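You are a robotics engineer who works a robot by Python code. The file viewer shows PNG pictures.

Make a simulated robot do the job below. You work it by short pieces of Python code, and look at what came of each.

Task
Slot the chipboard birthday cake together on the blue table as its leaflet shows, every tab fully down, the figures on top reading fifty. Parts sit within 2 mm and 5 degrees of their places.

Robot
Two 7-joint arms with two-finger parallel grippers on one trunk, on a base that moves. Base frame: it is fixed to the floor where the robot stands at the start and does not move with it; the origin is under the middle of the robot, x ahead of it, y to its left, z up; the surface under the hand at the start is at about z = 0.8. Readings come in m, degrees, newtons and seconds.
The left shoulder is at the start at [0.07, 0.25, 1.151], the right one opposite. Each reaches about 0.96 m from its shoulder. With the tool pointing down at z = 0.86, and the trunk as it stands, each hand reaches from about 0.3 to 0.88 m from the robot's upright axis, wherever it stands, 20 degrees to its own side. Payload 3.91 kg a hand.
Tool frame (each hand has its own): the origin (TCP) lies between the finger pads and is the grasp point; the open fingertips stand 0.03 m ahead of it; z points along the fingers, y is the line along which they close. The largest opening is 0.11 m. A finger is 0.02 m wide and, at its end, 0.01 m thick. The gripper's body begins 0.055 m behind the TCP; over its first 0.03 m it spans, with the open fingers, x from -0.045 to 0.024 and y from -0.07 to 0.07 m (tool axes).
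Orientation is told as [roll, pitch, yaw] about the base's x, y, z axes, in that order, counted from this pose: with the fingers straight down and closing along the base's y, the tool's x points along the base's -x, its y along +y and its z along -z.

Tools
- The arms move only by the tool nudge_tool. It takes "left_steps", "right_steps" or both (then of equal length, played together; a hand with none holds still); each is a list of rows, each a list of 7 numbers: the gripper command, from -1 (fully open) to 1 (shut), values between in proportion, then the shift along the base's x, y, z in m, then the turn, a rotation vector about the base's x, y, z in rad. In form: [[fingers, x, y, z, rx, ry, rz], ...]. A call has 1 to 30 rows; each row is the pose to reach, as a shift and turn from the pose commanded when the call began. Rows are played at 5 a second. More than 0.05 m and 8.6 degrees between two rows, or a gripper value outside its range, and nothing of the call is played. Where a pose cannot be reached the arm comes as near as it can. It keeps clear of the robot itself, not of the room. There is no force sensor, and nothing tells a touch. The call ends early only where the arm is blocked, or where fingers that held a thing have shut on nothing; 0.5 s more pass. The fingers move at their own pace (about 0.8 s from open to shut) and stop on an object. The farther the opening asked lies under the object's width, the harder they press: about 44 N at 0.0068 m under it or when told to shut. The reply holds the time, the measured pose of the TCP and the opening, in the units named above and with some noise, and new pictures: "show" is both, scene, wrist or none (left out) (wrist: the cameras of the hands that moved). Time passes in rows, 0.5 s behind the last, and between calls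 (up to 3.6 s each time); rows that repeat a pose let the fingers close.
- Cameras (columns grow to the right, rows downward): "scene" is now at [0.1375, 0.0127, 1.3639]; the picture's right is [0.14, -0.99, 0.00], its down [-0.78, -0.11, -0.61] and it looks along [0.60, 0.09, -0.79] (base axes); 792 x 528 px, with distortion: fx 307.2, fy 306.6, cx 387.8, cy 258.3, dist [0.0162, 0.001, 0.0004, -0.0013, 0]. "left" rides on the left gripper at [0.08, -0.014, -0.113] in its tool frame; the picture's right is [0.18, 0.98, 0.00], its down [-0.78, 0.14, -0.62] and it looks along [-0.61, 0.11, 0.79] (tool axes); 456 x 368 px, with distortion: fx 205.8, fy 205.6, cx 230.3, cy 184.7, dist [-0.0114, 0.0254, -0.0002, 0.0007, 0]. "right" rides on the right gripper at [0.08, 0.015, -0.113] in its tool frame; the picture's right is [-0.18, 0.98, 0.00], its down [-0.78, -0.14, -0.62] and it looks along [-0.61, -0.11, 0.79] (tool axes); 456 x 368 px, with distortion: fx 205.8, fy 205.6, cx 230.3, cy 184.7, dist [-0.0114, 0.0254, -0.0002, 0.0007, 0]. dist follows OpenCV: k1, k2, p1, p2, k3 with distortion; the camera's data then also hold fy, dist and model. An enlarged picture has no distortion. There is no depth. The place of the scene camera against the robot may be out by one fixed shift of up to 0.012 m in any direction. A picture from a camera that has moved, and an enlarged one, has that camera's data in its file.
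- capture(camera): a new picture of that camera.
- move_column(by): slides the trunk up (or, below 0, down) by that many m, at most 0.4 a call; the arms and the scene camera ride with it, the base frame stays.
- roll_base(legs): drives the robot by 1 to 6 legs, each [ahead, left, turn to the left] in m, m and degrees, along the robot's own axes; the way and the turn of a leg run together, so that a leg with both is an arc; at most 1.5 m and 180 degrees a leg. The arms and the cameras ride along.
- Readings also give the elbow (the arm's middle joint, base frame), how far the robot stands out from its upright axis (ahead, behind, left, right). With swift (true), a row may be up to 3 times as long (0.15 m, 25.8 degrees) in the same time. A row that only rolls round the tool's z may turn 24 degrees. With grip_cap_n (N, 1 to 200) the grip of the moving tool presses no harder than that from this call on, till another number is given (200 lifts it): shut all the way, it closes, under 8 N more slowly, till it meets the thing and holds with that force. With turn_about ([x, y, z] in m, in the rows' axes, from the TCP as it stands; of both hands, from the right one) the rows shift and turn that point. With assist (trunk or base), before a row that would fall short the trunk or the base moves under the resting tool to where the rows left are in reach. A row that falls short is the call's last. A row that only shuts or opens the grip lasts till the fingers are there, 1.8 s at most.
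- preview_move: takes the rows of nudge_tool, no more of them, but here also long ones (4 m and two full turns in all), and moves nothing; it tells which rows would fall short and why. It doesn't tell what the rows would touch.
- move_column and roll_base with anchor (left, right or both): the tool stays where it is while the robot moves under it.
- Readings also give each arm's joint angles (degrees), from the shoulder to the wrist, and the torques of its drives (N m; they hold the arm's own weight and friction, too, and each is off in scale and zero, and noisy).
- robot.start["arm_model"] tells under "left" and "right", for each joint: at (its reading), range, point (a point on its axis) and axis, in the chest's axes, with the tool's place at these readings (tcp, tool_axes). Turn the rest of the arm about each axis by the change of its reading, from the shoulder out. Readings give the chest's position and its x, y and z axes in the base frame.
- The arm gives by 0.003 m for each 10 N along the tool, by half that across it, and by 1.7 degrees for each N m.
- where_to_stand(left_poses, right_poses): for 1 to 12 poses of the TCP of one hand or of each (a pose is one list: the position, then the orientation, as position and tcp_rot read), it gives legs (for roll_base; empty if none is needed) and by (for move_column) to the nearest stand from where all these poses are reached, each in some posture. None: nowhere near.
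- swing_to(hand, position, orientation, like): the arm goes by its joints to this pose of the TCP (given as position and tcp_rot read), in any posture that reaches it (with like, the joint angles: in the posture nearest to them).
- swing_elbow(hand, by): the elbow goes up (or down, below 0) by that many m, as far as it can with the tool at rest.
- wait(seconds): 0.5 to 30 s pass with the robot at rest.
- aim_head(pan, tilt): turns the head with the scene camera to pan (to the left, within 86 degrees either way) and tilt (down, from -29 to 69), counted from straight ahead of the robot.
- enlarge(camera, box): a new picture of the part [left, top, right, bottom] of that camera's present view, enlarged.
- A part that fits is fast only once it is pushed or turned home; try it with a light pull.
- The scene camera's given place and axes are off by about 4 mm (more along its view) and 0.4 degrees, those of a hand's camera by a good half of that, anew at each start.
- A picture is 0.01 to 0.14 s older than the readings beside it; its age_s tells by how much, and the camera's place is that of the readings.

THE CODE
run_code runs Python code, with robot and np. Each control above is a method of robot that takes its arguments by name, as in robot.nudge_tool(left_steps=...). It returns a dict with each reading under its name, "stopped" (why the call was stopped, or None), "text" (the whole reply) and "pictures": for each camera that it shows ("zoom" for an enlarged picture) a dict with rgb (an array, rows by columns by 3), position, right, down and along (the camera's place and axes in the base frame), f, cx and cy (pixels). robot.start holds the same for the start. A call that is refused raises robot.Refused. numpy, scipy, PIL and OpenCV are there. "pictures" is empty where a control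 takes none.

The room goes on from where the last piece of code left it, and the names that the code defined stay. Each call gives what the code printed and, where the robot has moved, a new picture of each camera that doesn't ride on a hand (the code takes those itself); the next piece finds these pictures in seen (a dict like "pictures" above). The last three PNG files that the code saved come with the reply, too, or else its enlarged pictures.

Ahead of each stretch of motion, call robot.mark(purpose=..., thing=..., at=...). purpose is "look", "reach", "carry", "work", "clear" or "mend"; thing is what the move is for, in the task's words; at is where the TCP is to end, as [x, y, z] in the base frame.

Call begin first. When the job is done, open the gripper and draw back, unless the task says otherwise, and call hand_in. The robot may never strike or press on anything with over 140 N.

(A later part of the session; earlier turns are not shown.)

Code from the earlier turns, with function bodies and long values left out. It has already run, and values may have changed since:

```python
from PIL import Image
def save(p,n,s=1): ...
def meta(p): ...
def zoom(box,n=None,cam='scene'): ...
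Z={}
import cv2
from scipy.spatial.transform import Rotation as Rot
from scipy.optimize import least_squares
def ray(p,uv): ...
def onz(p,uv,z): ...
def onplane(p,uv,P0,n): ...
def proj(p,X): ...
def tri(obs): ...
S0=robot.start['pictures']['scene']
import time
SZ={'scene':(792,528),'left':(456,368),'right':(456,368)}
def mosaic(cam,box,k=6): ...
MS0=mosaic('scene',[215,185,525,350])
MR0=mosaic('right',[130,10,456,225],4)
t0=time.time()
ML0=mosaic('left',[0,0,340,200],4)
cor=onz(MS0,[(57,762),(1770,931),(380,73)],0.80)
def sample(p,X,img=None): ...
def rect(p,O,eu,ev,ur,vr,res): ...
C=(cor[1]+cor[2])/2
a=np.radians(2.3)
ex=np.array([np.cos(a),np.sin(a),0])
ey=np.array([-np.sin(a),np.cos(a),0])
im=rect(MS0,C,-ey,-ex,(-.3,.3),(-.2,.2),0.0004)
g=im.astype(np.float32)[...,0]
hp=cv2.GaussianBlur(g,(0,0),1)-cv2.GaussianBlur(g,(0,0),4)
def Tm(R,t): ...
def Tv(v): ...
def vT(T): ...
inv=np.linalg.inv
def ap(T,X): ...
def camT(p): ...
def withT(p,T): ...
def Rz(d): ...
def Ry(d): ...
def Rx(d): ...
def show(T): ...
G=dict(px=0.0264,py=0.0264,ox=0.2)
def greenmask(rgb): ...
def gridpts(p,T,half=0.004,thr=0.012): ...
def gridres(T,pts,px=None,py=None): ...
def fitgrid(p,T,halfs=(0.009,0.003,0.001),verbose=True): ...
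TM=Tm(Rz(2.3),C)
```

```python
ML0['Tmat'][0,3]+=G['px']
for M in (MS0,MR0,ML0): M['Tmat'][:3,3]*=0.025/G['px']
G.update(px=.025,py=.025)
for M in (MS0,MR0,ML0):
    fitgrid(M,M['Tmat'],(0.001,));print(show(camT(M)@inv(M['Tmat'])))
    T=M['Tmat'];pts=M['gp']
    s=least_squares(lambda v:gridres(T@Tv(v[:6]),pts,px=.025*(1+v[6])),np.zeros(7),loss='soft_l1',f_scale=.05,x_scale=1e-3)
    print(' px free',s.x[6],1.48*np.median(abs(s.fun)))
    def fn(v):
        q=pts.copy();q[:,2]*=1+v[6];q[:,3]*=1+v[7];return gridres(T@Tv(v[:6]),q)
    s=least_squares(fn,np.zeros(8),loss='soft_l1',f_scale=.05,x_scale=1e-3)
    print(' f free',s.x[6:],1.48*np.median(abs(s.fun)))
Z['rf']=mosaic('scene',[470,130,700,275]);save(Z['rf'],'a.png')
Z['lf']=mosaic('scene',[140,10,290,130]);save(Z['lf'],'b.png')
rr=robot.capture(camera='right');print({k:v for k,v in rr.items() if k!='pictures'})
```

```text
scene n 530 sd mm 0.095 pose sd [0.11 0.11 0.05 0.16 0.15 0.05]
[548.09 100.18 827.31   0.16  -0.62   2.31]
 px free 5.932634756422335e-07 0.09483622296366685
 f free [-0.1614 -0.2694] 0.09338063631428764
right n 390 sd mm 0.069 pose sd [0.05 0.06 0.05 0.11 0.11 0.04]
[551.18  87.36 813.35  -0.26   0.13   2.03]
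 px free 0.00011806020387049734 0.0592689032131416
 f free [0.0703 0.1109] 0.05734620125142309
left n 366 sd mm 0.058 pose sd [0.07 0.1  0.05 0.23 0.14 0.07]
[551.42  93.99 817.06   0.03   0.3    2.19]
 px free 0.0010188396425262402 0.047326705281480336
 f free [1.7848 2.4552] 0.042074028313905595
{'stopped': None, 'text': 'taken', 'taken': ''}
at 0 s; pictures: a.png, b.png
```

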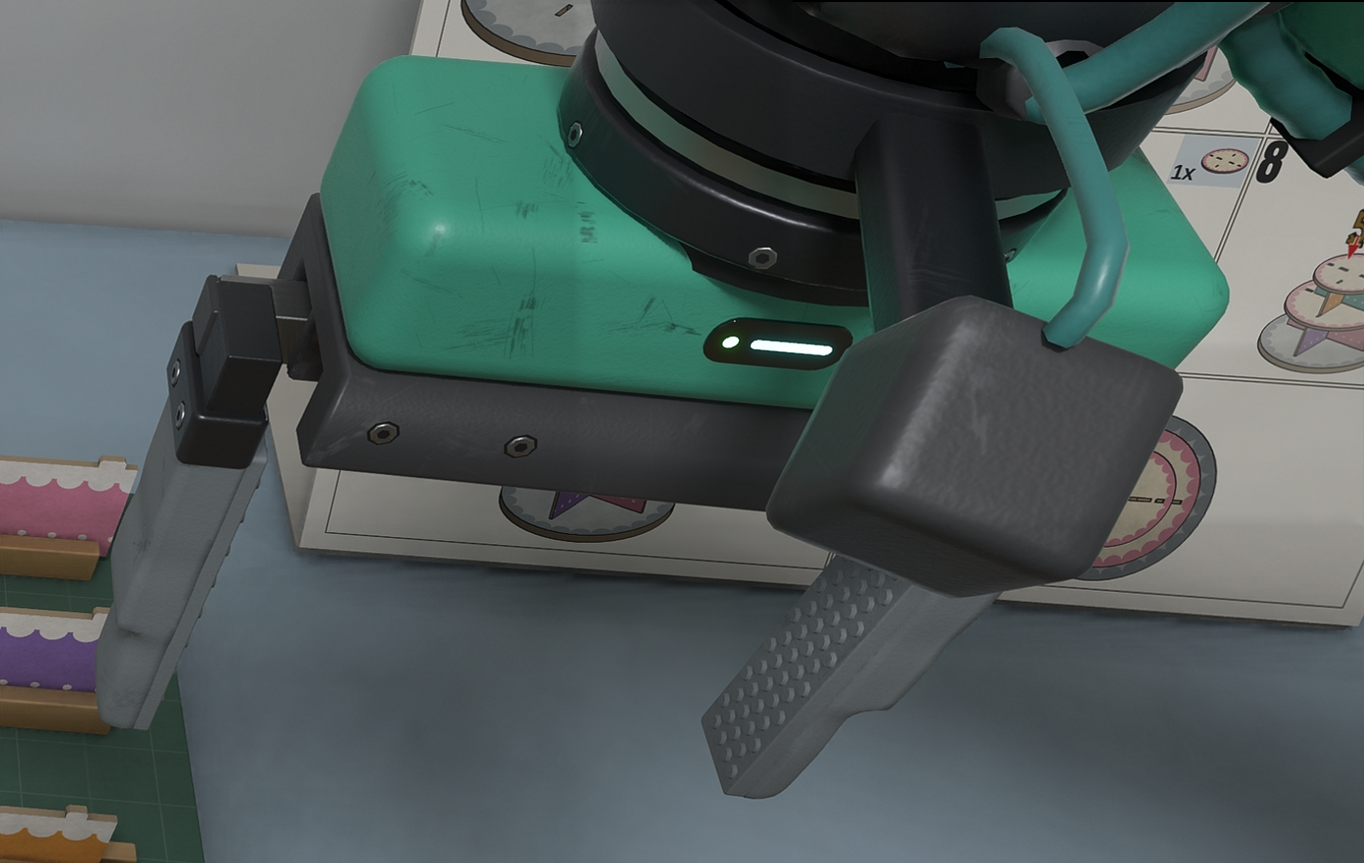

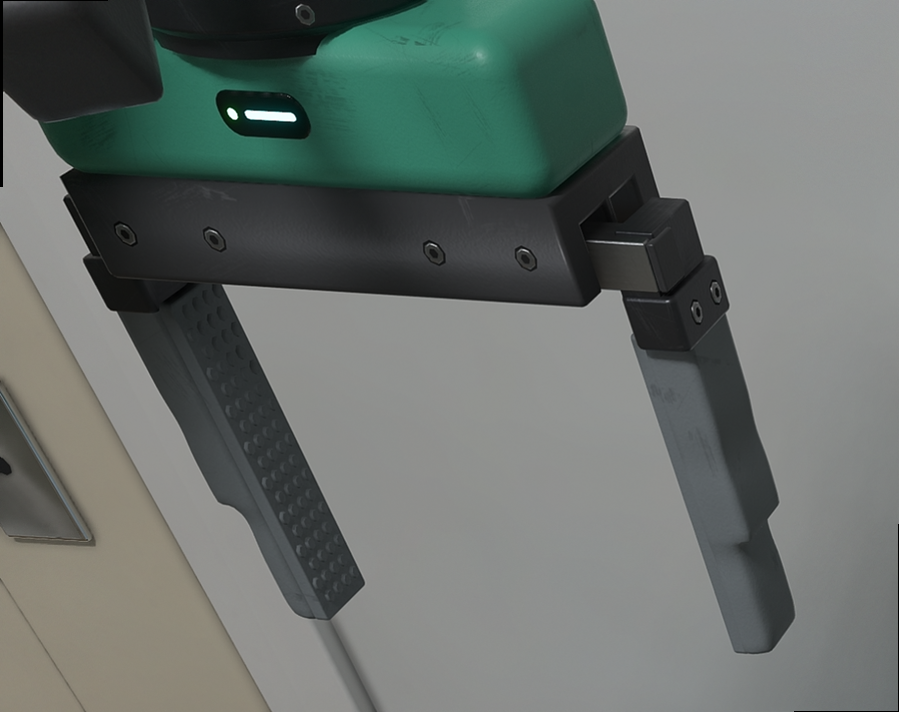

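```python
FR0=mosaic('right',[70,115,410,250],5);FL0=mosaic('left',[40,115,390,250],5)
save(FR0,'a.png');save(FL0,'b.png')
R0=np.diag([-1.,1,-1])
def toolT(rd,h): return Tm(Rot.from_euler('xyz',rd[h+'_tcp_rot'],degrees=True).as_matrix()@R0,rd[h+'_position'])
for h,F in(('right',FR0),('left',FL0)):
    T=toolT(robot.start,h);print(inv(T)@camT(F))
    print(proj(F,ap(T,[[x,y,.03] for y in(-.055,.055) for x in(.01,-.01)])))
print(robot.start['text'])
```

```text
[[-0.1792 -0.7756 -0.6053  0.0815]
 [ 0.9838 -0.1409 -0.1107  0.0137]
 [ 0.0006 -0.6153  0.7883 -0.1128]
 [ 0.      0.      0.      1.    ]]
[[ 459.2973  210.8226]
 [ 504.3143  312.217 ]
 [1172.005    93.174 ]
 [1167.5609  210.8455]]
[[ 0.1793 -0.7754 -0.6055  0.0819]
 [ 0.9838  0.1415  0.1102 -0.0153]
 [ 0.0002 -0.6154  0.7882 -0.1135]
 [ 0.      0.      0.      1.    ]]
[[ 598.8295   95.4178]
 [ 602.26    212.329 ]
 [1307.1046  212.6957]
 [1261.6926  313.5269]]
t: 0.0
left_position: [0.5766, 0.3141, 1.1391]
left_tcp_rot: [0.0, 0.1, 0.0]
left_gripper_width: 0.1101
left_joint angles: [93.0, 51.0, -66.4, 97.7, -84.4, 115.2, -131.7]
left_joint torques: [29.97, -0.91, 8.64, -0.33, 0.16, 0.02, 0.07]
left_elbow: [0.335, 0.5485, 1.174]
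right_position: [0.3985, -0.1427, 1.1001]
right_tcp_rot: [0.0, 0.1, 0.0]
right_gripper_width: 0.11
right_joint angles: [85.0, 37.2, -58.3, 128.9, -74.4, 114.6, -86.0]
right_joint torques: [18.24, 1.24, 6.63, -2.31, -0.01, -0.02, 0.04]
right_elbow: [0.3987, -0.4783, 1.1321]
trunk travel left (down, up): [-0.586, 0.354]
robot x, y, heading: [-0.0, 0.0021, -0.2]
stands out: [0.634, 0.29, 0.633, 0.56]
chest position: [0.0047, -0.0003, 1.1504]
chest axes: [[1.0, 0.0, -0.0038], [0.0, 1.0, -0.0005], [0.0038, 0.0005, 1.0]]
head pan, tilt: [8.3, 52.1]
at 0 s; pictures: a.png, b.png
```

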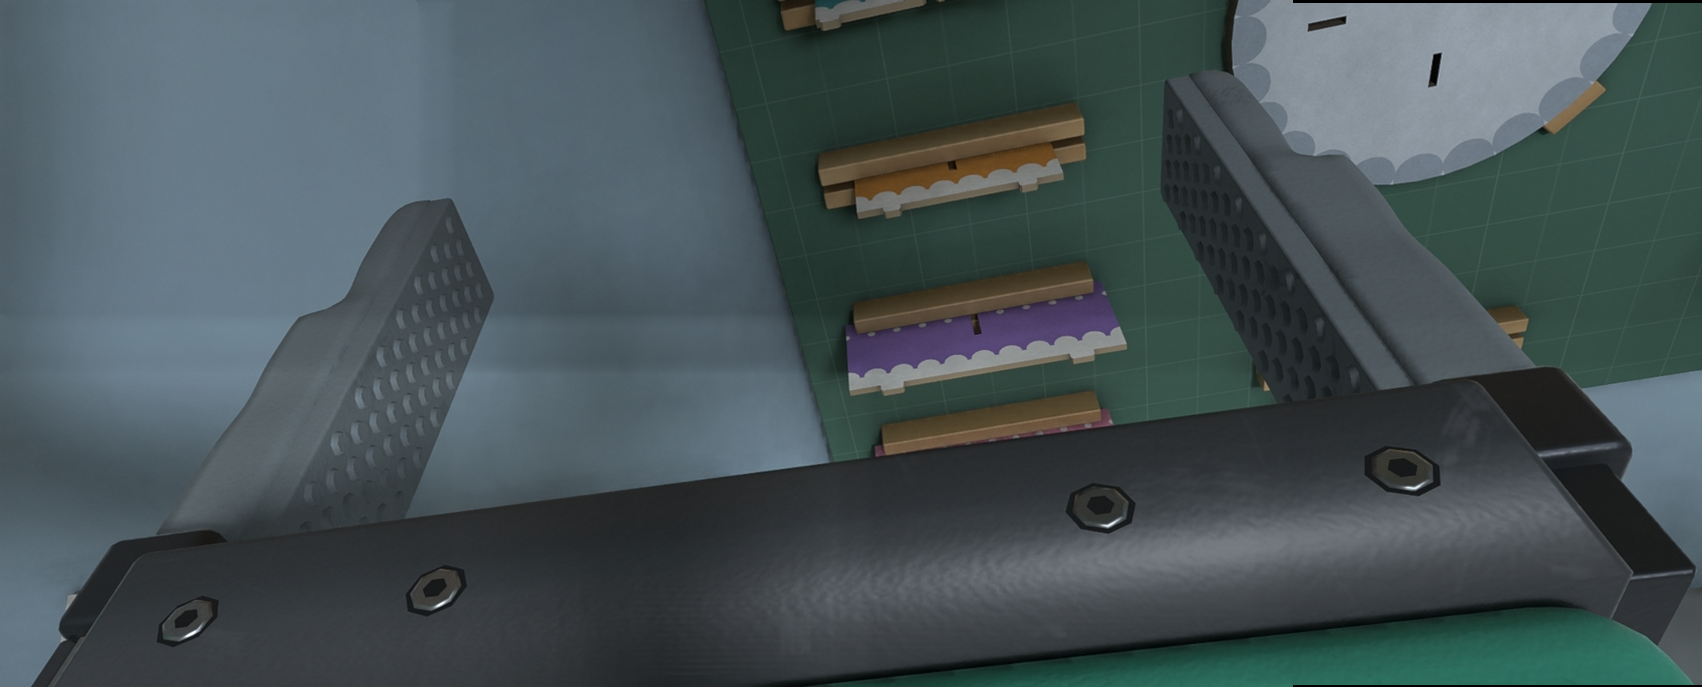

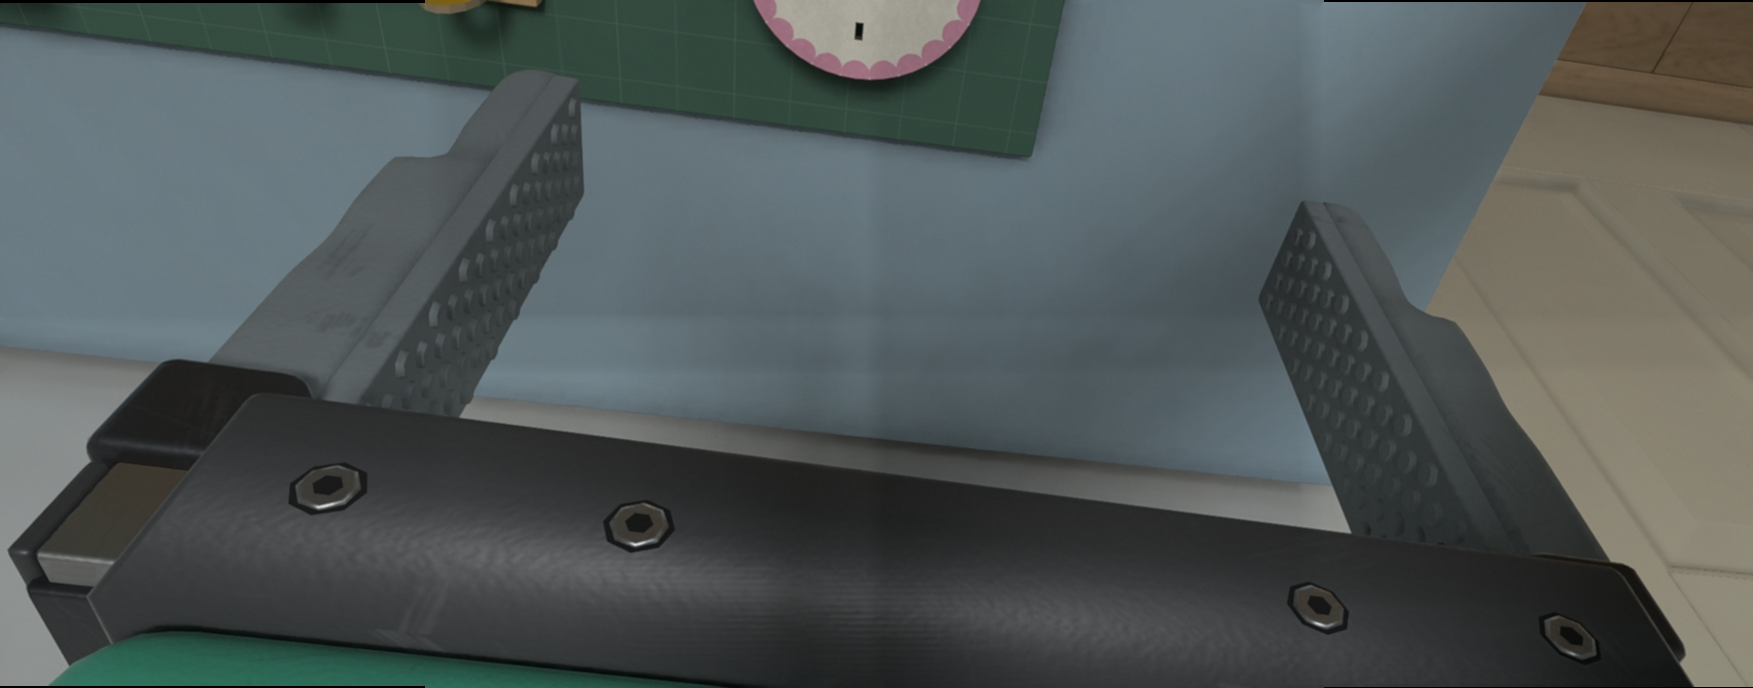

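```python
def mp(p): return withT(p,p['Tmat'])
def slotfit(q,c,z,half=(0.011,0.011),res=0.00005):
    u=np.arange(-half[0],half[0],res);v=np.arange(-half[1],half[1],res)
    X=np.zeros((len(u),len(v),3));X[...,0]=c[0]+u[:,None];X[...,1]=c[1]+v[None];X[...,2]=z
    g=sample(q,X)[...,2].astype(np.float32);hi=np.median(g);lo=np.percentile(g,2)
    n,lab,st,cen=cv2.connectedComponentsWithStats((g<lo+0.58*(hi-lo)).astype(np.uint8));k=1+st[1:,4].argmax()
    P=X[lab==k][:,:2];m=P.mean(0);w,V=np.linalg.eigh(np.cov(P.T))
    return np.r_[m,z],np.sqrt(12*w)
def slot3d(views,c,z,half=(0.011,0.011)):
    for it in range(2):
        f=[slotfit(q,c,z,half) for q in views]
        if len(views)>1: X,e=tri([(q,proj(q,a[0])) for q,a in zip(views,f)]);c=X[:2];z=X[2]
        else: X,e=f[0][0],[0];c=X[:2]
    return X,np.mean([a[1] for a in f],0),max(e)
s_,r_,l_=mp(MS0),mp(MR0),mp(ML0)
def pr(n,t): print(n,(t[0]*1000).round(2),(t[1]*1000).round(2),round(t[2]*1000,2))
for us,ur in[((944,480),(906,475)),((922,616),(925,357)),((810,536),(1013,399)),((1056,557),(819,438))]:
    X,e=tri([(s_,us),(r_,ur)]);pr('base',slot3d([s_,r_],X,X[2]))
X,e=tri([(s_,(944,480)),(l_,(388,63))]);pr('base3',slot3d([s_,r_,l_],X,X[2]))
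for us,ul in[((392,421),(866,110)),((370,478),(873,27))]:
    X,e=tri([(s_,us),(l_,ul)]);t=slot3d([s_,l_],X,X[2]);pr('big',t);zb=t[0][2]
for us in[(339,554),(314,618),(213,502),(281,509),(429,522),(498,527)]:
    pr('big',slot3d([s_],onz(s_,us,zb),zb,(.008,.008)))
for us,ul in[((509,127),(833,483)),((470,223),(843,370)),((451,171),(870,434)),((530,178),(804,425)),((401,167),(911,440)),((579,181),(763,418))]:
    X,e=tri([(s_,us),(l_,ul)]);t=slot3d([s_,l_],X,X[2],(.008,.008));pr('small',t);zs=t[0][2]
print('walls')
for n,us,ur in[('teal tabL',(1403,668),(589,405)),('teal tabR',(1635,690),(423,440)),('or tabL',(1425,467),(581,571)),('or tabR',(1585,481),(473,590)),('pu tabL',(1386,266),(624,707))]:
    print(n,tri([(s_,us),(r_,ur)]))
print('pink',tri([(s_,(1361,112)),(l_,(89,439))]));print('5',tri([(s_,(1075,126)),(l_,(343,444))]),'0',tri([(s_,(901,115)),(l_,(503,465))]))
print(onz(s_,[(57,762),(1770,931),(380,73)],0))
```

```text
base [-30.16  -0.56   7.82] [ 3.15 13.89] 0.01
base [-87.37  -0.59   7.91] [ 3.16 13.92] 0.02
base [-58.81  42.73   7.88] [ 3.25 14.04] 0.0
base [-58.68 -43.89   7.7 ] [ 3.26 14.04] 0.01
base3 [-30.24  -0.57   7.89] [ 3.13 13.88] 0.07
big [-43.   191.55  33.27] [3.1  9.97] 0.01
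Traceback (most recent call last):
  File "code11", line 21, in <module>
    X,e=tri([(s_,us),(l_,ul)]);t=slot3d([s_,l_],X,X[2]);pr('big',t);zb=t[0][2]
                                 ~~~~~~^^^^^^^^^^^^^^^^
  File "code11", line 11, in slot3d
    f=[slotfit(q,c,z,half) for q in views]
       ~~~~~~~^^^^^^^^^^^^
  File "code11", line 6, in slotfit
    n,lab,st,cen=cv2.connectedComponentsWithStats((g<lo+0.58*(hi-lo)).astype(np.uint8));k=1+st[1:,4].argmax()
                                                                                            ~~~~~~~~~~~~~~~^^
ValueError: attempt to get argmax of an empty sequence
at 0 s; pictures: none, as the robot has not moved
```

```python
for us in[(370,478),(339,554),(314,618),(213,502),(281,509),(429,522),(498,527)]:
    pr('big',slot3d([s_],onz(s_,us,zb),zb,(.008,.008)))
for us,ul in[((509,127),(833,483)),((470,223),(843,370)),((451,171),(870,434)),((530,178),(804,425)),((401,167),(911,440)),((579,181),(763,418))]:
    X,e=tri([(s_,us),(l_,ul)]);t=slot3d([s_,l_],X,X[2],(.008,.008));pr('small',t);zs=t[0][2]
print('walls')
for n,us,ur in[('teal tabL',(1403,668),(589,405)),('teal tabR',(1635,690),(423,440)),('or tabL',(1425,467),(581,571)),('or tabR',(1585,481),(473,590)),('pu tabL',(1386,266),(624,707))]:
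    print(n,tri([(s_,us),(r_,ur)]))
print('pink',tri([(s_,(1361,112)),(l_,(89,439))]));print('5',tri([(s_,(1075,126)),(l_,(343,444))]),'0',tri([(s_,(901,115)),(l_,(503,465))]))
print(onz(s_,[(57,762),(1770,931),(380,73)],0))
print(onz(s_,[(1329,233),(1600,253),(1329,383),(1327,556),(1638,583),(1326,756),(1661,788),(845,212),(1133,235)],0))
print(onz(s_,[(152,560),(554,495),(390,364),(310,688)],zb),onz(s_,[(370,190),(610,163),(508,94),(470,263)],zs))
```

```text
big [-67.54 191.59  33.27] [ 3.22 10.06] 0
big [-98.95 191.66  33.27] [ 3.24 10.07] 0
big [-123.61  191.64   33.27] [ 3.23 10.1 ] 0
big [-83.25 240.9   33.27] [ 3.25 10.17] 0
big [-83.25 217.27  33.27] [ 3.26 10.17] 0
big [-83.22 166.02  33.27] [ 3.25 10.21] 0
big [-83.23 142.33  33.27] [ 3.23 10.15] 0
small [105.56 191.47  33.41] [3.04 6.91] 0.02
small [ 52.48 191.5   33.4 ] [3.12 6.97] 0.01
small [ 79.01 207.18  33.48] [ 3.11 11.97] 0.0
small [ 79.05 175.71  33.42] [ 3.13 11.95] 0.01
small [ 78.98 226.97  33.48] [3.05 7.15] 0.01
small [ 79.03 155.92  33.45] [3.08 7.18] 0.0
walls
teal tabL (array([-0.1126, -0.1566,  0.0456]), [0.0003322856888323631, 0.00033228568883237654])
teal tabR (array([-0.1122, -0.2282,  0.0438]), [0.00010413144719705166, 0.00010413144719702518])
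or tabL (array([-0.0318, -0.1662,  0.0424]), [0.0002281783669674649, 0.00022817836696749063])
or tabR (array([-0.0334, -0.2191,  0.044 ]), [4.73067491110729e-05, 4.730674911110124e-05])
pu tabL (array([ 0.0475, -0.1523,  0.0548]), [0.0002505274356422756, 0.0002505274356422875])
pink (array([ 0.1244, -0.1434,  0.0567]), [0.00020047940771590028, 0.00020047940771590709])
5 (array([ 0.1135, -0.0345,  0.049 ]), [1.8291230477219095e-05, 1.8291230477178194e-05]) 0 (array([0.1158, 0.0348, 0.0448]), [0.0010734412963140116, 0.0010734412963140677])
[[-0.1674  0.2737  0.    ]
 [-0.1674 -0.2756  0.    ]
 [ 0.1666  0.2737  0.    ]]
[[ 0.1142 -0.1389  0.    ]
 [ 0.1146 -0.2473  0.    ]
 [ 0.0359 -0.1393  0.    ]
 [-0.043  -0.1389  0.    ]
 [-0.0429 -0.2473  0.    ]
 [-0.1217 -0.139   0.    ]
 [-0.1219 -0.2472  0.    ]
 [ 0.1052  0.0581  0.    ]
 [ 0.1047 -0.0599  0.    ]]
[[-0.1079  0.2525  0.0333]
 [-0.0681  0.1269  0.0333]
 [-0.018   0.2003  0.0333]
 [-0.149   0.1841  0.0333]] [[0.0657 0.2352 0.0334]
 [0.09   0.1463 0.0334]
 [0.1244 0.1969 0.0334]
 [0.0326 0.1857 0.0334]]
at 0 s; pictures: none, as the robot has not moved
```

```python
for M in (MS0,MR0,ML0): M['Tmat'][:3,3]*=0.0254/G['px']
G.update(px=.0254,py=.0254)
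for M in (MS0,MR0,ML0): print(show(camT(M)@inv(M['Tmat'])))
s_,r_,l_=mp(MS0),mp(MR0),mp(ML0)
TM=Tm(Rz(2.15),[0.5537,0.0908,0.8085])
AM=robot.start['arm_model'];RD=dict(robot.start)
def chestT(rd): return Tm(Rot.from_matrix(np.array(rd['chest axes']).T).as_matrix(),rd['chest position'])
def fk(h,q,rd=None):
    m=AM[h];T=chestT(rd or RD);P=[]
    for i in range(7):
        p=np.array(m['point'][i]);a=np.array(m['axis'][i]);a/=np.linalg.norm(a);P.append(ap(T,p))
        R=Rot.from_rotvec(a*np.radians(q[i]-m['at'][i])).as_matrix();T=T@Tm(R,p-R@p)
    return T@Tm(Rot.from_matrix(np.array(m['tool_axes']).T).as_matrix(),m['tcp']),np.array(P)
def ik(h,T,q0,rd=None):
    rg=np.array(AM[h]['range']);q0=np.clip(q0,rg[:,0]+.1,rg[:,1]-.1)
    def f(q):
        e=vT(inv(T)@fk(h,q,rd)[0]);return np.r_[e[:3]*1000,e[3:]*300,(q-q0)*0.01]
    s=least_squares(f,q0,bounds=(rg[:,0],rg[:,1]));return s.x,np.abs(s.fun[:6]).max()
def down(p,yaw): return Tm(Rz(yaw)@R0,p)
ims=[]
for tgt in([0.42,-0.12,0.93],[0.38,-0.10,0.93],[0.50,-0.11,0.93],[0.68,-0.10,0.92]):
    q,e=ik('right',down(tgt,-88),np.array(RD['right_joint angles'])+[0,0,0,0,0,0,60]);T,P=fk('right',q);print(q.round(0),round(e,2),P[3])
    im=S0['rgb'].copy()
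    for A,B,rad in((P[3],P[5],.055),(P[5],ap(T,[0,0,-.08]),.055)):
        for t in np.linspace(0,1,15):
            X=A+(B-A)*t;u=proj(S0,X);cv2.circle(im,tuple(int(v) for v in u),int(307*rad/((X-S0['position'])@S0['along'])),(255,0,0),1)
    ims.append(im[:400,330:])
Image.fromarray(np.vstack([np.hstack(ims[:2]),np.hstack(ims[2:])])).save('a.png')
```

```text
[554.66 101.58 818.73   0.16  -0.62   2.31]
[554.93  90.83 806.95  -0.26   0.13   2.03]
[552.32  90.72 810.09   0.03   0.3    2.19]
[  68.   37.  -72.  128. -101.  104.   -5.] 0.0 [ 0.3788 -0.478   1.0338]
[  67.   34.  -73.  133. -101.  106.    3.] 0.0 [ 0.3891 -0.4579  1.0246]
[  71.   34.  -73.  114. -102.  102.  -15.] 0.0 [ 0.3967 -0.458   1.0458]
[  78.   22.  -77.   77. -103.   96.  -39.] 0.0 [ 0.4415 -0.3817  1.0766]
at 0 s; pictures: a.png
```

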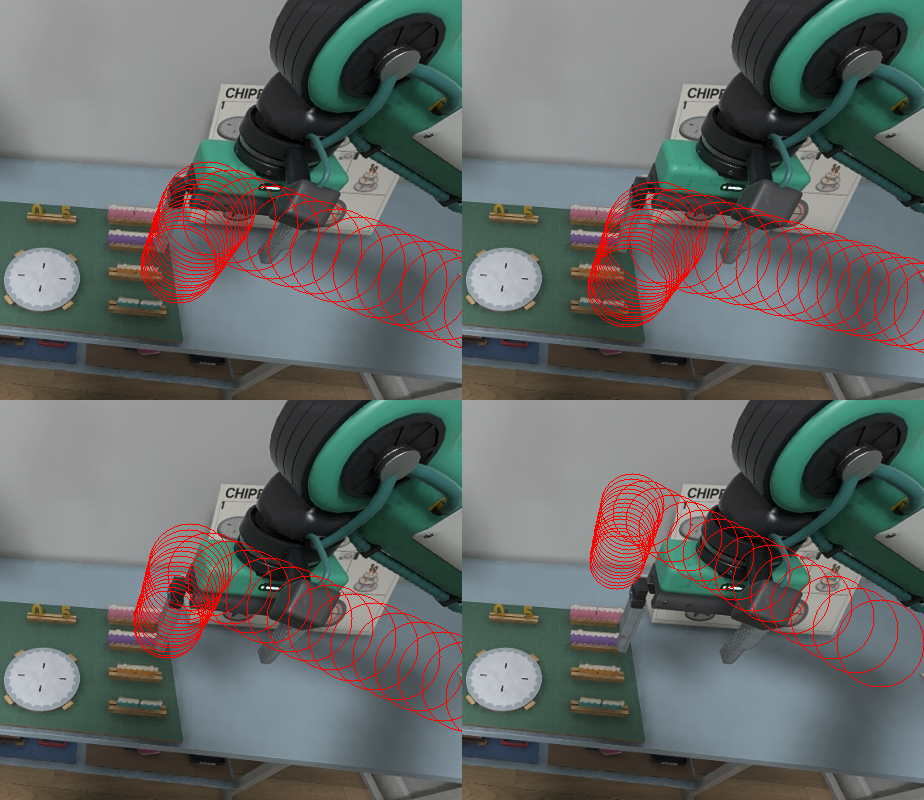

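```python
from scipy.spatial.transform import Slerp
from scipy.ndimage import gaussian_filter1d
CMD={h:down(robot.start[h+'_position'],0) for h in('left','right')};GR={'left':-1.,'right':-1.};LOG=[]
def gcmd(w): return float(np.clip(1-2*w/0.11,-1,1))
def plan(T0,way,v=0.03,w=7.5,smooth=0.25,nmin=1):
    """poses through waypoints, corners rounded, eased at both ends"""
    Ts=[T0]+list(way);vs=v if np.ndim(v) else [v]*len(way)
    d=[max(np.linalg.norm(b[:3,3]-a[:3,3])/vv,np.degrees(Rot.from_matrix(b[:3,:3]@a[:3,:3].T).magnitude())/w,1e-3) for a,b,vv in zip(Ts,Ts[1:],vs)]
    s=np.r_[0,np.cumsum(d)];L=s[-1];ra=min(2.0,L);n=max(nmin,int(np.ceil(L+ra-1e-6)))
    t=np.linspace(0,L+ra,2001);vel=np.minimum(1,np.minimum(t,L+ra-t)/ra);u=np.cumsum(vel);u=u/u[-1]*L
    us=np.clip(np.interp(np.arange(1,n+1)/n*(L+ra),t,u),0,L)
    sl=Slerp(s,Rot.from_matrix([T[:3,:3] for T in Ts]));P=np.array([T[:3,3] for T in Ts]);out=[]
    for x in us:
        r=min(smooth*4,x,L-x);xx=x+np.linspace(-r,r,21)
        out.append(Tm(sl(x).as_matrix(),[np.interp(xx,s,P[:,k]).mean() for k in range(3)]))
    return out
def rows(h,poses,gs):
    T0=CMD[h];return [[float(g),*map(float,T[:3,3]-T0[:3,3]),*map(float,Rot.from_matrix(T[:3,:3]@T0[:3,:3].T).as_rotvec())] for T,g in zip(poses,gs)]
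def report(h,rd):
    print('t',rd.get('t'),h,'pos',rd[h+'_position'],'rot',rd[h+'_tcp_rot'],'w',rd[h+'_gripper_width'],'| meas-cmd mm',((np.array(rd[h+'_position'])-CMD[h][:3,3])*1000).round(1),'| stopped',rd['stopped'])
    print('   q',rd[h+'_joint angles'],'tq',rd[h+'_joint torques'])
def play(h,poses,g=None,quiet=False,**kw):
    global RD
    n=len(poses);gs=np.full(n,GR[h]) if g is None else (np.array(g) if np.ndim(g) else np.linspace(GR[h],g,n+1)[1:])
    for i in range(0,n,30):
        rd=robot.nudge_tool(**{h+'_steps':rows(h,poses[i:i+30],gs[i:i+30])},**kw)
        CMD[h]=poses[i:i+30][-1].copy();GR[h]=float(gs[i:i+30][-1]);RD.update(rd);LOG.append((h,CMD[h].copy(),{k:v for k,v in rd.items() if k!='pictures'}))
        if rd['stopped']: print(rd['text']);break
    if not quiet: report(h,rd)
    return rd
def go(h,way,g=None,v=0.03,w=7.5,smooth=0.25,nmin=1,**kw): return play(h,plan(CMD[h],way,v,w,smooth,nmin),g,**kw)
def mark(purpose,thing,T): robot.mark(purpose=purpose,thing=thing,at=[round(float(x),4) for x in T[:3,3]])
T=down([0.41,-0.11,0.92],-87.85)
ps=plan(CMD['right'],[T]);print(len(ps),robot.preview_move(right_steps=rows('right',ps,[-1]*len(ps)))['text'])
mark('look','leaflet',T);rd=go('right',[T],gcmd(0.03));print(rd['text'])
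LF=mosaic('scene',[515,78,765,240]);save(LF,'a.png')
```

```text
14 every row is in reach
t 3.4 right pos [0.4101, -0.109, 0.9201] rot [0.2, 0.0, -87.9] w 0.03 | meas-cmd mm [0.1 1.  0.1] | stopped None
   q [82.0, 38.0, -88.3, 129.6, -97.4, 91.6, -0.8] tq [19.31, 1.75, 7.63, 1.22, -0.04, 0.03, 0.06]
t: 3.4
left_position: [0.5765, 0.3141, 1.139]
left_tcp_rot: [-0.1, 0.1, 0.0]
left_gripper_width: 0.1101
left_joint angles: [93.0, 51.0, -66.4, 97.6, -84.3, 115.3, -131.7]
left_joint torques: [29.6, -0.69, 8.92, -0.53, 0.22, -0.07, 0.03]
left_elbow: [0.3346, 0.5492, 1.1683]
right_position: [0.4101, -0.109, 0.9201]
right_tcp_rot: [0.2, 0.0, -87.9]
right_gripper_width: 0.03
right_joint angles: [82.0, 38.0, -88.3, 129.6, -97.4, 91.6, -0.8]
right_joint torques: [19.31, 1.75, 7.63, 1.22, -0.04, 0.03, 0.06]
right_elbow: [0.3931, -0.4796, 1.1058]
right joints allow a turn about the tool's z of: [170.0, -170.0]
trunk travel left (down, up): [-0.586, 0.354]
robot x, y, heading: [-0.0, 0.0021, -0.2]
stands out: [0.634, 0.29, 0.633, 0.548]
chest position: [0.0044, 0.0007, 1.1504]
chest axes: [[1.0, 0.0, -0.0038], [0.0, 1.0, -0.0006], [0.0038, 0.0006, 1.0]]
head pan, tilt: [8.3, 52.1]
at 3 s; pictures: scene, a.png
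```

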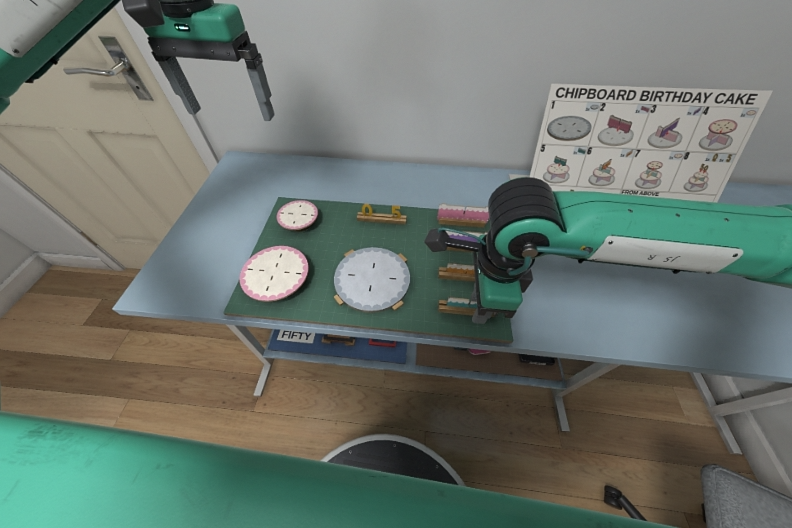

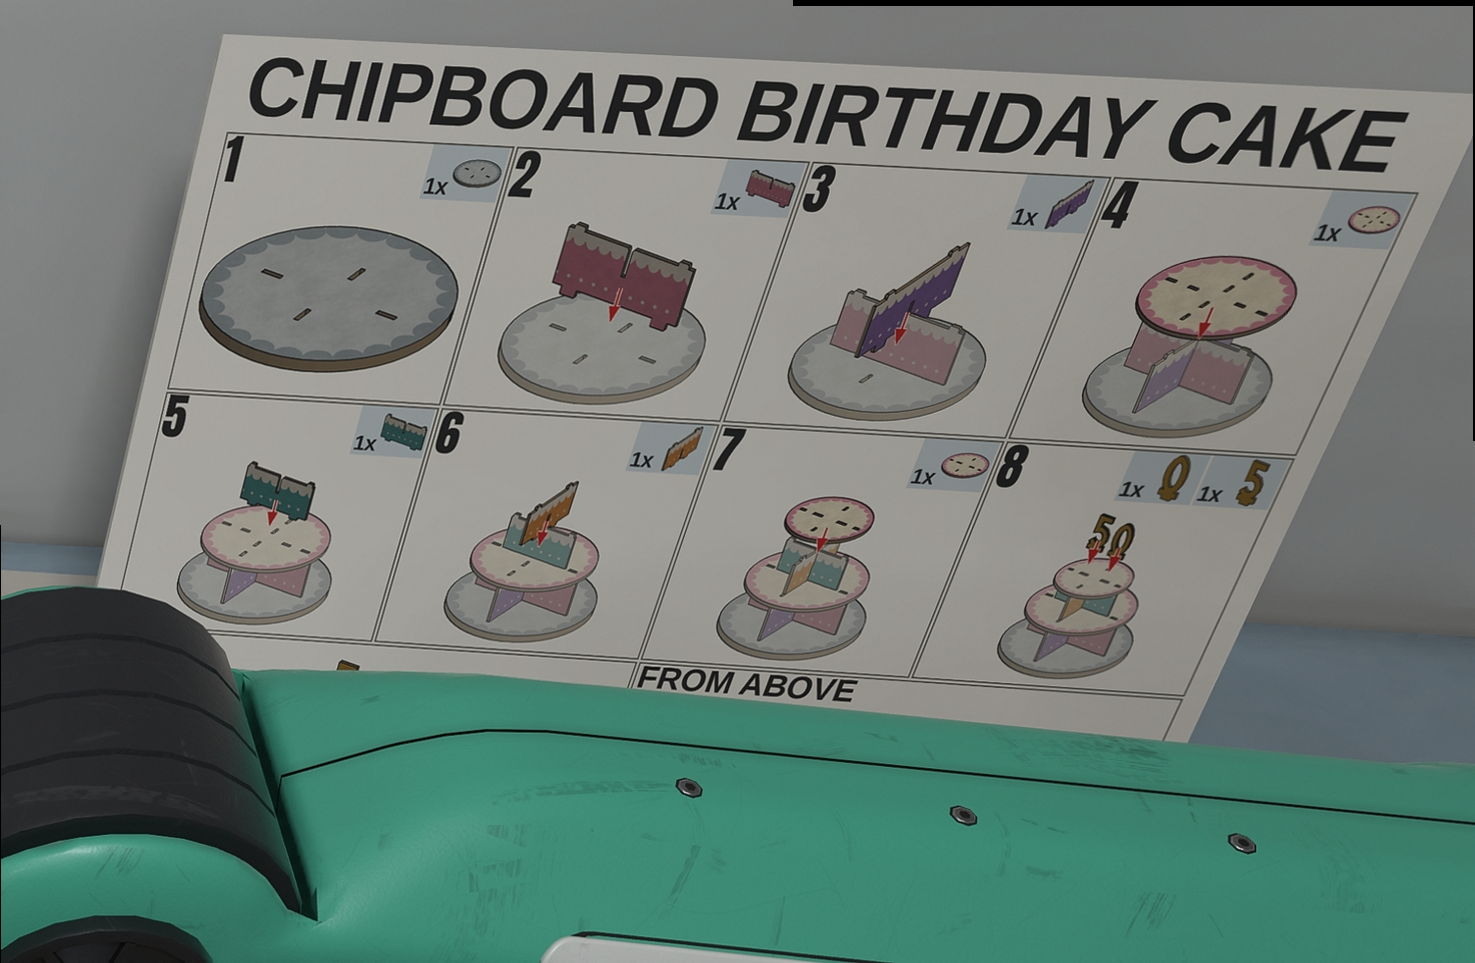

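```python
VIEWS=[]
XC={c:inv(camT(M))@TM@M['Tmat'] for c,M in(('scene',MS0),('right',MR0),('left',ML0))}
def snap(cam,box=None,k=None,halfs=(0.005,0.001)):
    if box is None: box=[215,185,525,350] if cam=='scene' else [0,0,456,232]
    p=mosaic(cam,box,k or (6 if cam=='scene' else 3))
    p['rd']={k2:v for k2,v in RD.items() if k2 not in('pictures','arm_model')};p['cmd']={h:CMD[h].copy() for h in CMD}
    try:
        fitgrid(p,inv(TM)@camT(p)@XC[cam],halfs);print('  mat by this view',show(camT(p)@XC[cam]@inv(p['Tmat'])))
    except Exception as e: print('no grid',e);p['Tmat']=inv(TM)@camT(p)@XC[cam]
    VIEWS.append(p);return p
R1=snap('right');S1=snap('scene');save(R1,'a.png')
print(inv(toolT(RD,'right'))@camT(R1));print(show(camT(S1)),show(camT(MS0)));print(show(S1['Tmat']),show(MS0['Tmat']))
print(show(inv(toolT(RD,'left'))@camT(robot.capture(camera='left')['pictures']['left'])),show(inv(toolT(robot.start,'left'))@camT(FL0)))
```

```text
right n 116 sd mm 0.052 pose sd [0.07 0.09 0.08 0.36 0.31 0.21]
  mat by this view [556.19  94.41 808.48  -0.08  -0.01   2.18]
scene n 470 sd mm 0.096 pose sd [0.12 0.13 0.07 0.18 0.17 0.06]
  mat by this view [553.8   90.79 808.41   0.01   0.     2.16]
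[[-0.1781 -0.7739 -0.6077  0.0799]
 [ 0.984  -0.1396 -0.1106  0.0157]
 [ 0.0007 -0.6177  0.7864 -0.1129]
 [ 0.      0.      0.      1.    ]]
[ 137.5    12.7  1363.2  -111.99   96.88  -33.06] [ 137.5    12.7  1363.9  -111.99   96.88  -33.06]
[-414.57  -70.48  549.29 -110.74   99.73  -33.51] [-414.45  -70.66  549.89 -110.74   99.72  -33.5 ]
[  81.7   -15.4  -113.53  -31.59  -26.27   76.56] [  81.9   -15.3  -113.46  -31.57  -26.35   76.53]
at 3 s; pictures: a.png
```

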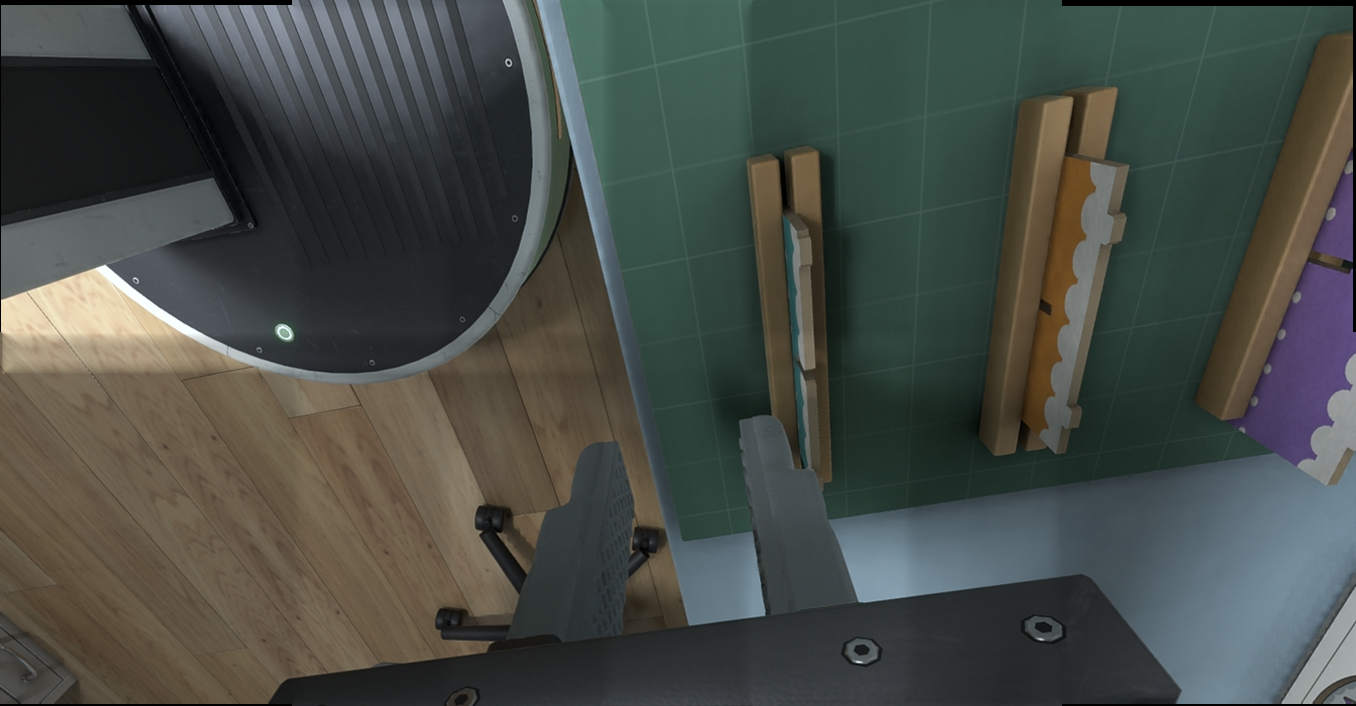

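```python
VIEWS[:0]=[MS0,MR0,ML0]
LO=np.zeros(35)
def gridres(T,pts,px=None,py=None,lo=None):
    px=px or G['px'];py=py or G['py'];lo=LO if lo is None else lo
    d=np.c_[pts[:,2:4],np.ones(len(pts))]@T[:3,:3].T;X=T[:3,3]+d*(-T[2,3]/d[:,2:3])
    idx=np.where(pts[:,0]==0,pts[:,1]+6,pts[:,1]+24).astype(int)
    return np.where(pts[:,0]==0,X[:,0]-(pts[:,1]+G['ox'])*px,X[:,1]-(pts[:,1]+.5)*py)*1000-lo[idx]
CAMS=['scene','right','left']
def calib(views=None,verbose=True):
    global TM,LO
    views=[p for p in (views or VIEWS) if 'gp' in p and len(p['gp'])>25]
    CT=[camT(p) for p in views]
    def un(x): return Tv(x[:6]),{c:Tv(x[6+6*i:12+6*i]) for i,c in enumerate(CAMS)},x[24:59]*1000,x[59]
    def f(x):
        T,X,lo,pp=un(x);Ti=inv(T)
        r=[gridres(Ti@c@X[p['cam']],p['gp'],pp,pp,lo)/0.08 for p,c in zip(views,CT)]
        r+=[x[3:5]/0.0002,x[6:9]/.012,x[9:12]/.008,x[12:15]/.002,x[15:18]/.004,x[18:21]/.002,x[21:24]/.004,lo/.08,[(pp-.0254)/.0001]]
        return np.concatenate(r)
    x0=np.r_[vT(TM),np.concatenate([vT(XC[c]) for c in CAMS]),LO/1000,G['px']]
    s=least_squares(f,x0,x_scale=1e-3,loss='soft_l1',f_scale=3);TM,X,LO,pp=un(s.x);XC.update(X);G.update(px=pp,py=pp)
    sd=np.sqrt(np.diag(inv(s.jac.T@s.jac)))
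    print('TM',show(TM),'sd',(sd[:3]*1000).round(2),'pitch %.3f +- %.3f'%(pp*1000,sd[59]*1000))
    for c in CAMS: print(c,show(XC[c]))
    for p,c in zip(views,CT):
        T=inv(TM)@c@XC[p['cam']];e=gridres(T,p['gp']);a=p['gp'][:,0]
        if verbose: print('  ',p['cam'],len(e),'mean %.3f %.3f sd %.3f'%(e[a==0].mean(),e[a==1].mean(),e.std()))
def mp(p): return withT(p,inv(TM)@camT(p)@XC[p['cam']])
calib();print(LO.round(2))
```

```text
TM [556.72  90.92 809.97  -0.     0.04   2.18] sd [0.53 0.32 1.47] pitch 25.367 +- 0.009
scene [ 9.01 -2.7   8.2  -0.64  0.15  0.05]
right [-1.39  2.17  0.33 -0.09  0.27  0.05]
left [-0.82  0.81  1.79 -0.34 -0.   -0.02]
   scene 530 mean -0.008 0.015 sd 0.038
   right 390 mean 0.000 -0.000 sd 0.034
   left 366 mean -0.000 0.000 sd 0.025
   right 116 mean -0.000 0.000 sd 0.040
   scene 470 mean 0.009 -0.016 sd 0.038
[ 0.17 -0.16 -0.16 -0.1  -0.09 -0.03 -0.02  0.    0.04  0.06  0.08  0.07  0.13 -0.05  0.01  0.03 -0.01  0.11  0.02  0.19  0.05  0.27  0.09 -0.17 -0.13 -0.11
 -0.13 -0.04 -0.14  0.03 -0.1   0.1  -0.08  0.17 -0.03]
at 3 s; pictures: none, as the robot has not moved
```

```python
def face(p,X,yc,yr=(-68,68),zr=(0,66),s=8,label=''):
    im=rect(mp(p),[X/1000,yc/1000,0],[0,-1,0],[0,0,-1],(yr[0]/1000,yr[1]/1000-1e-9),(-zr[1]/1000,-zr[0]/1000-1e-9),0.001/s)
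    im=(im.astype(np.float32)*1.5).clip(0,255).astype(np.uint8);o=im.copy()
    for y in range(-(-yr[0]//10)*10,yr[1],10): cv2.line(o,((y-yr[0])*s,0),((y-yr[0])*s,9999),(255,255,0),1);cv2.putText(o,str(y),((y-yr[0])*s+2,12),0,.45,(255,255,0))
    for z in range(0,zr[1],10): cv2.line(o,(0,(zr[1]-z)*s),(9999,(zr[1]-z)*s),(255,255,0),1);cv2.putText(o,str(z),(2,(zr[1]-z)*s-2),0,.45,(255,255,0))
    return cv2.addWeighted(im,.5,o,.5,0)
yc=-195.9
Image.fromarray(np.vstack([face(MS0,124.45,yc),face(MS0,44.45,yc),face(MR0,44.45,yc)])).save('a.png')
Image.fromarray(np.vstack([face(p,X,yc,(-58,58),(8,52),10) for p,X in((MS0,-35.55),(R1,-35.55),(MS0,-115.55),(MR0,-115.55))])).save('b.png')
z1=mosaic('right',[245,40,385,165],6);save(z1,'c.png',1.5)
```

```text
at 3 s; pictures: a.png, b.png, c.png
```

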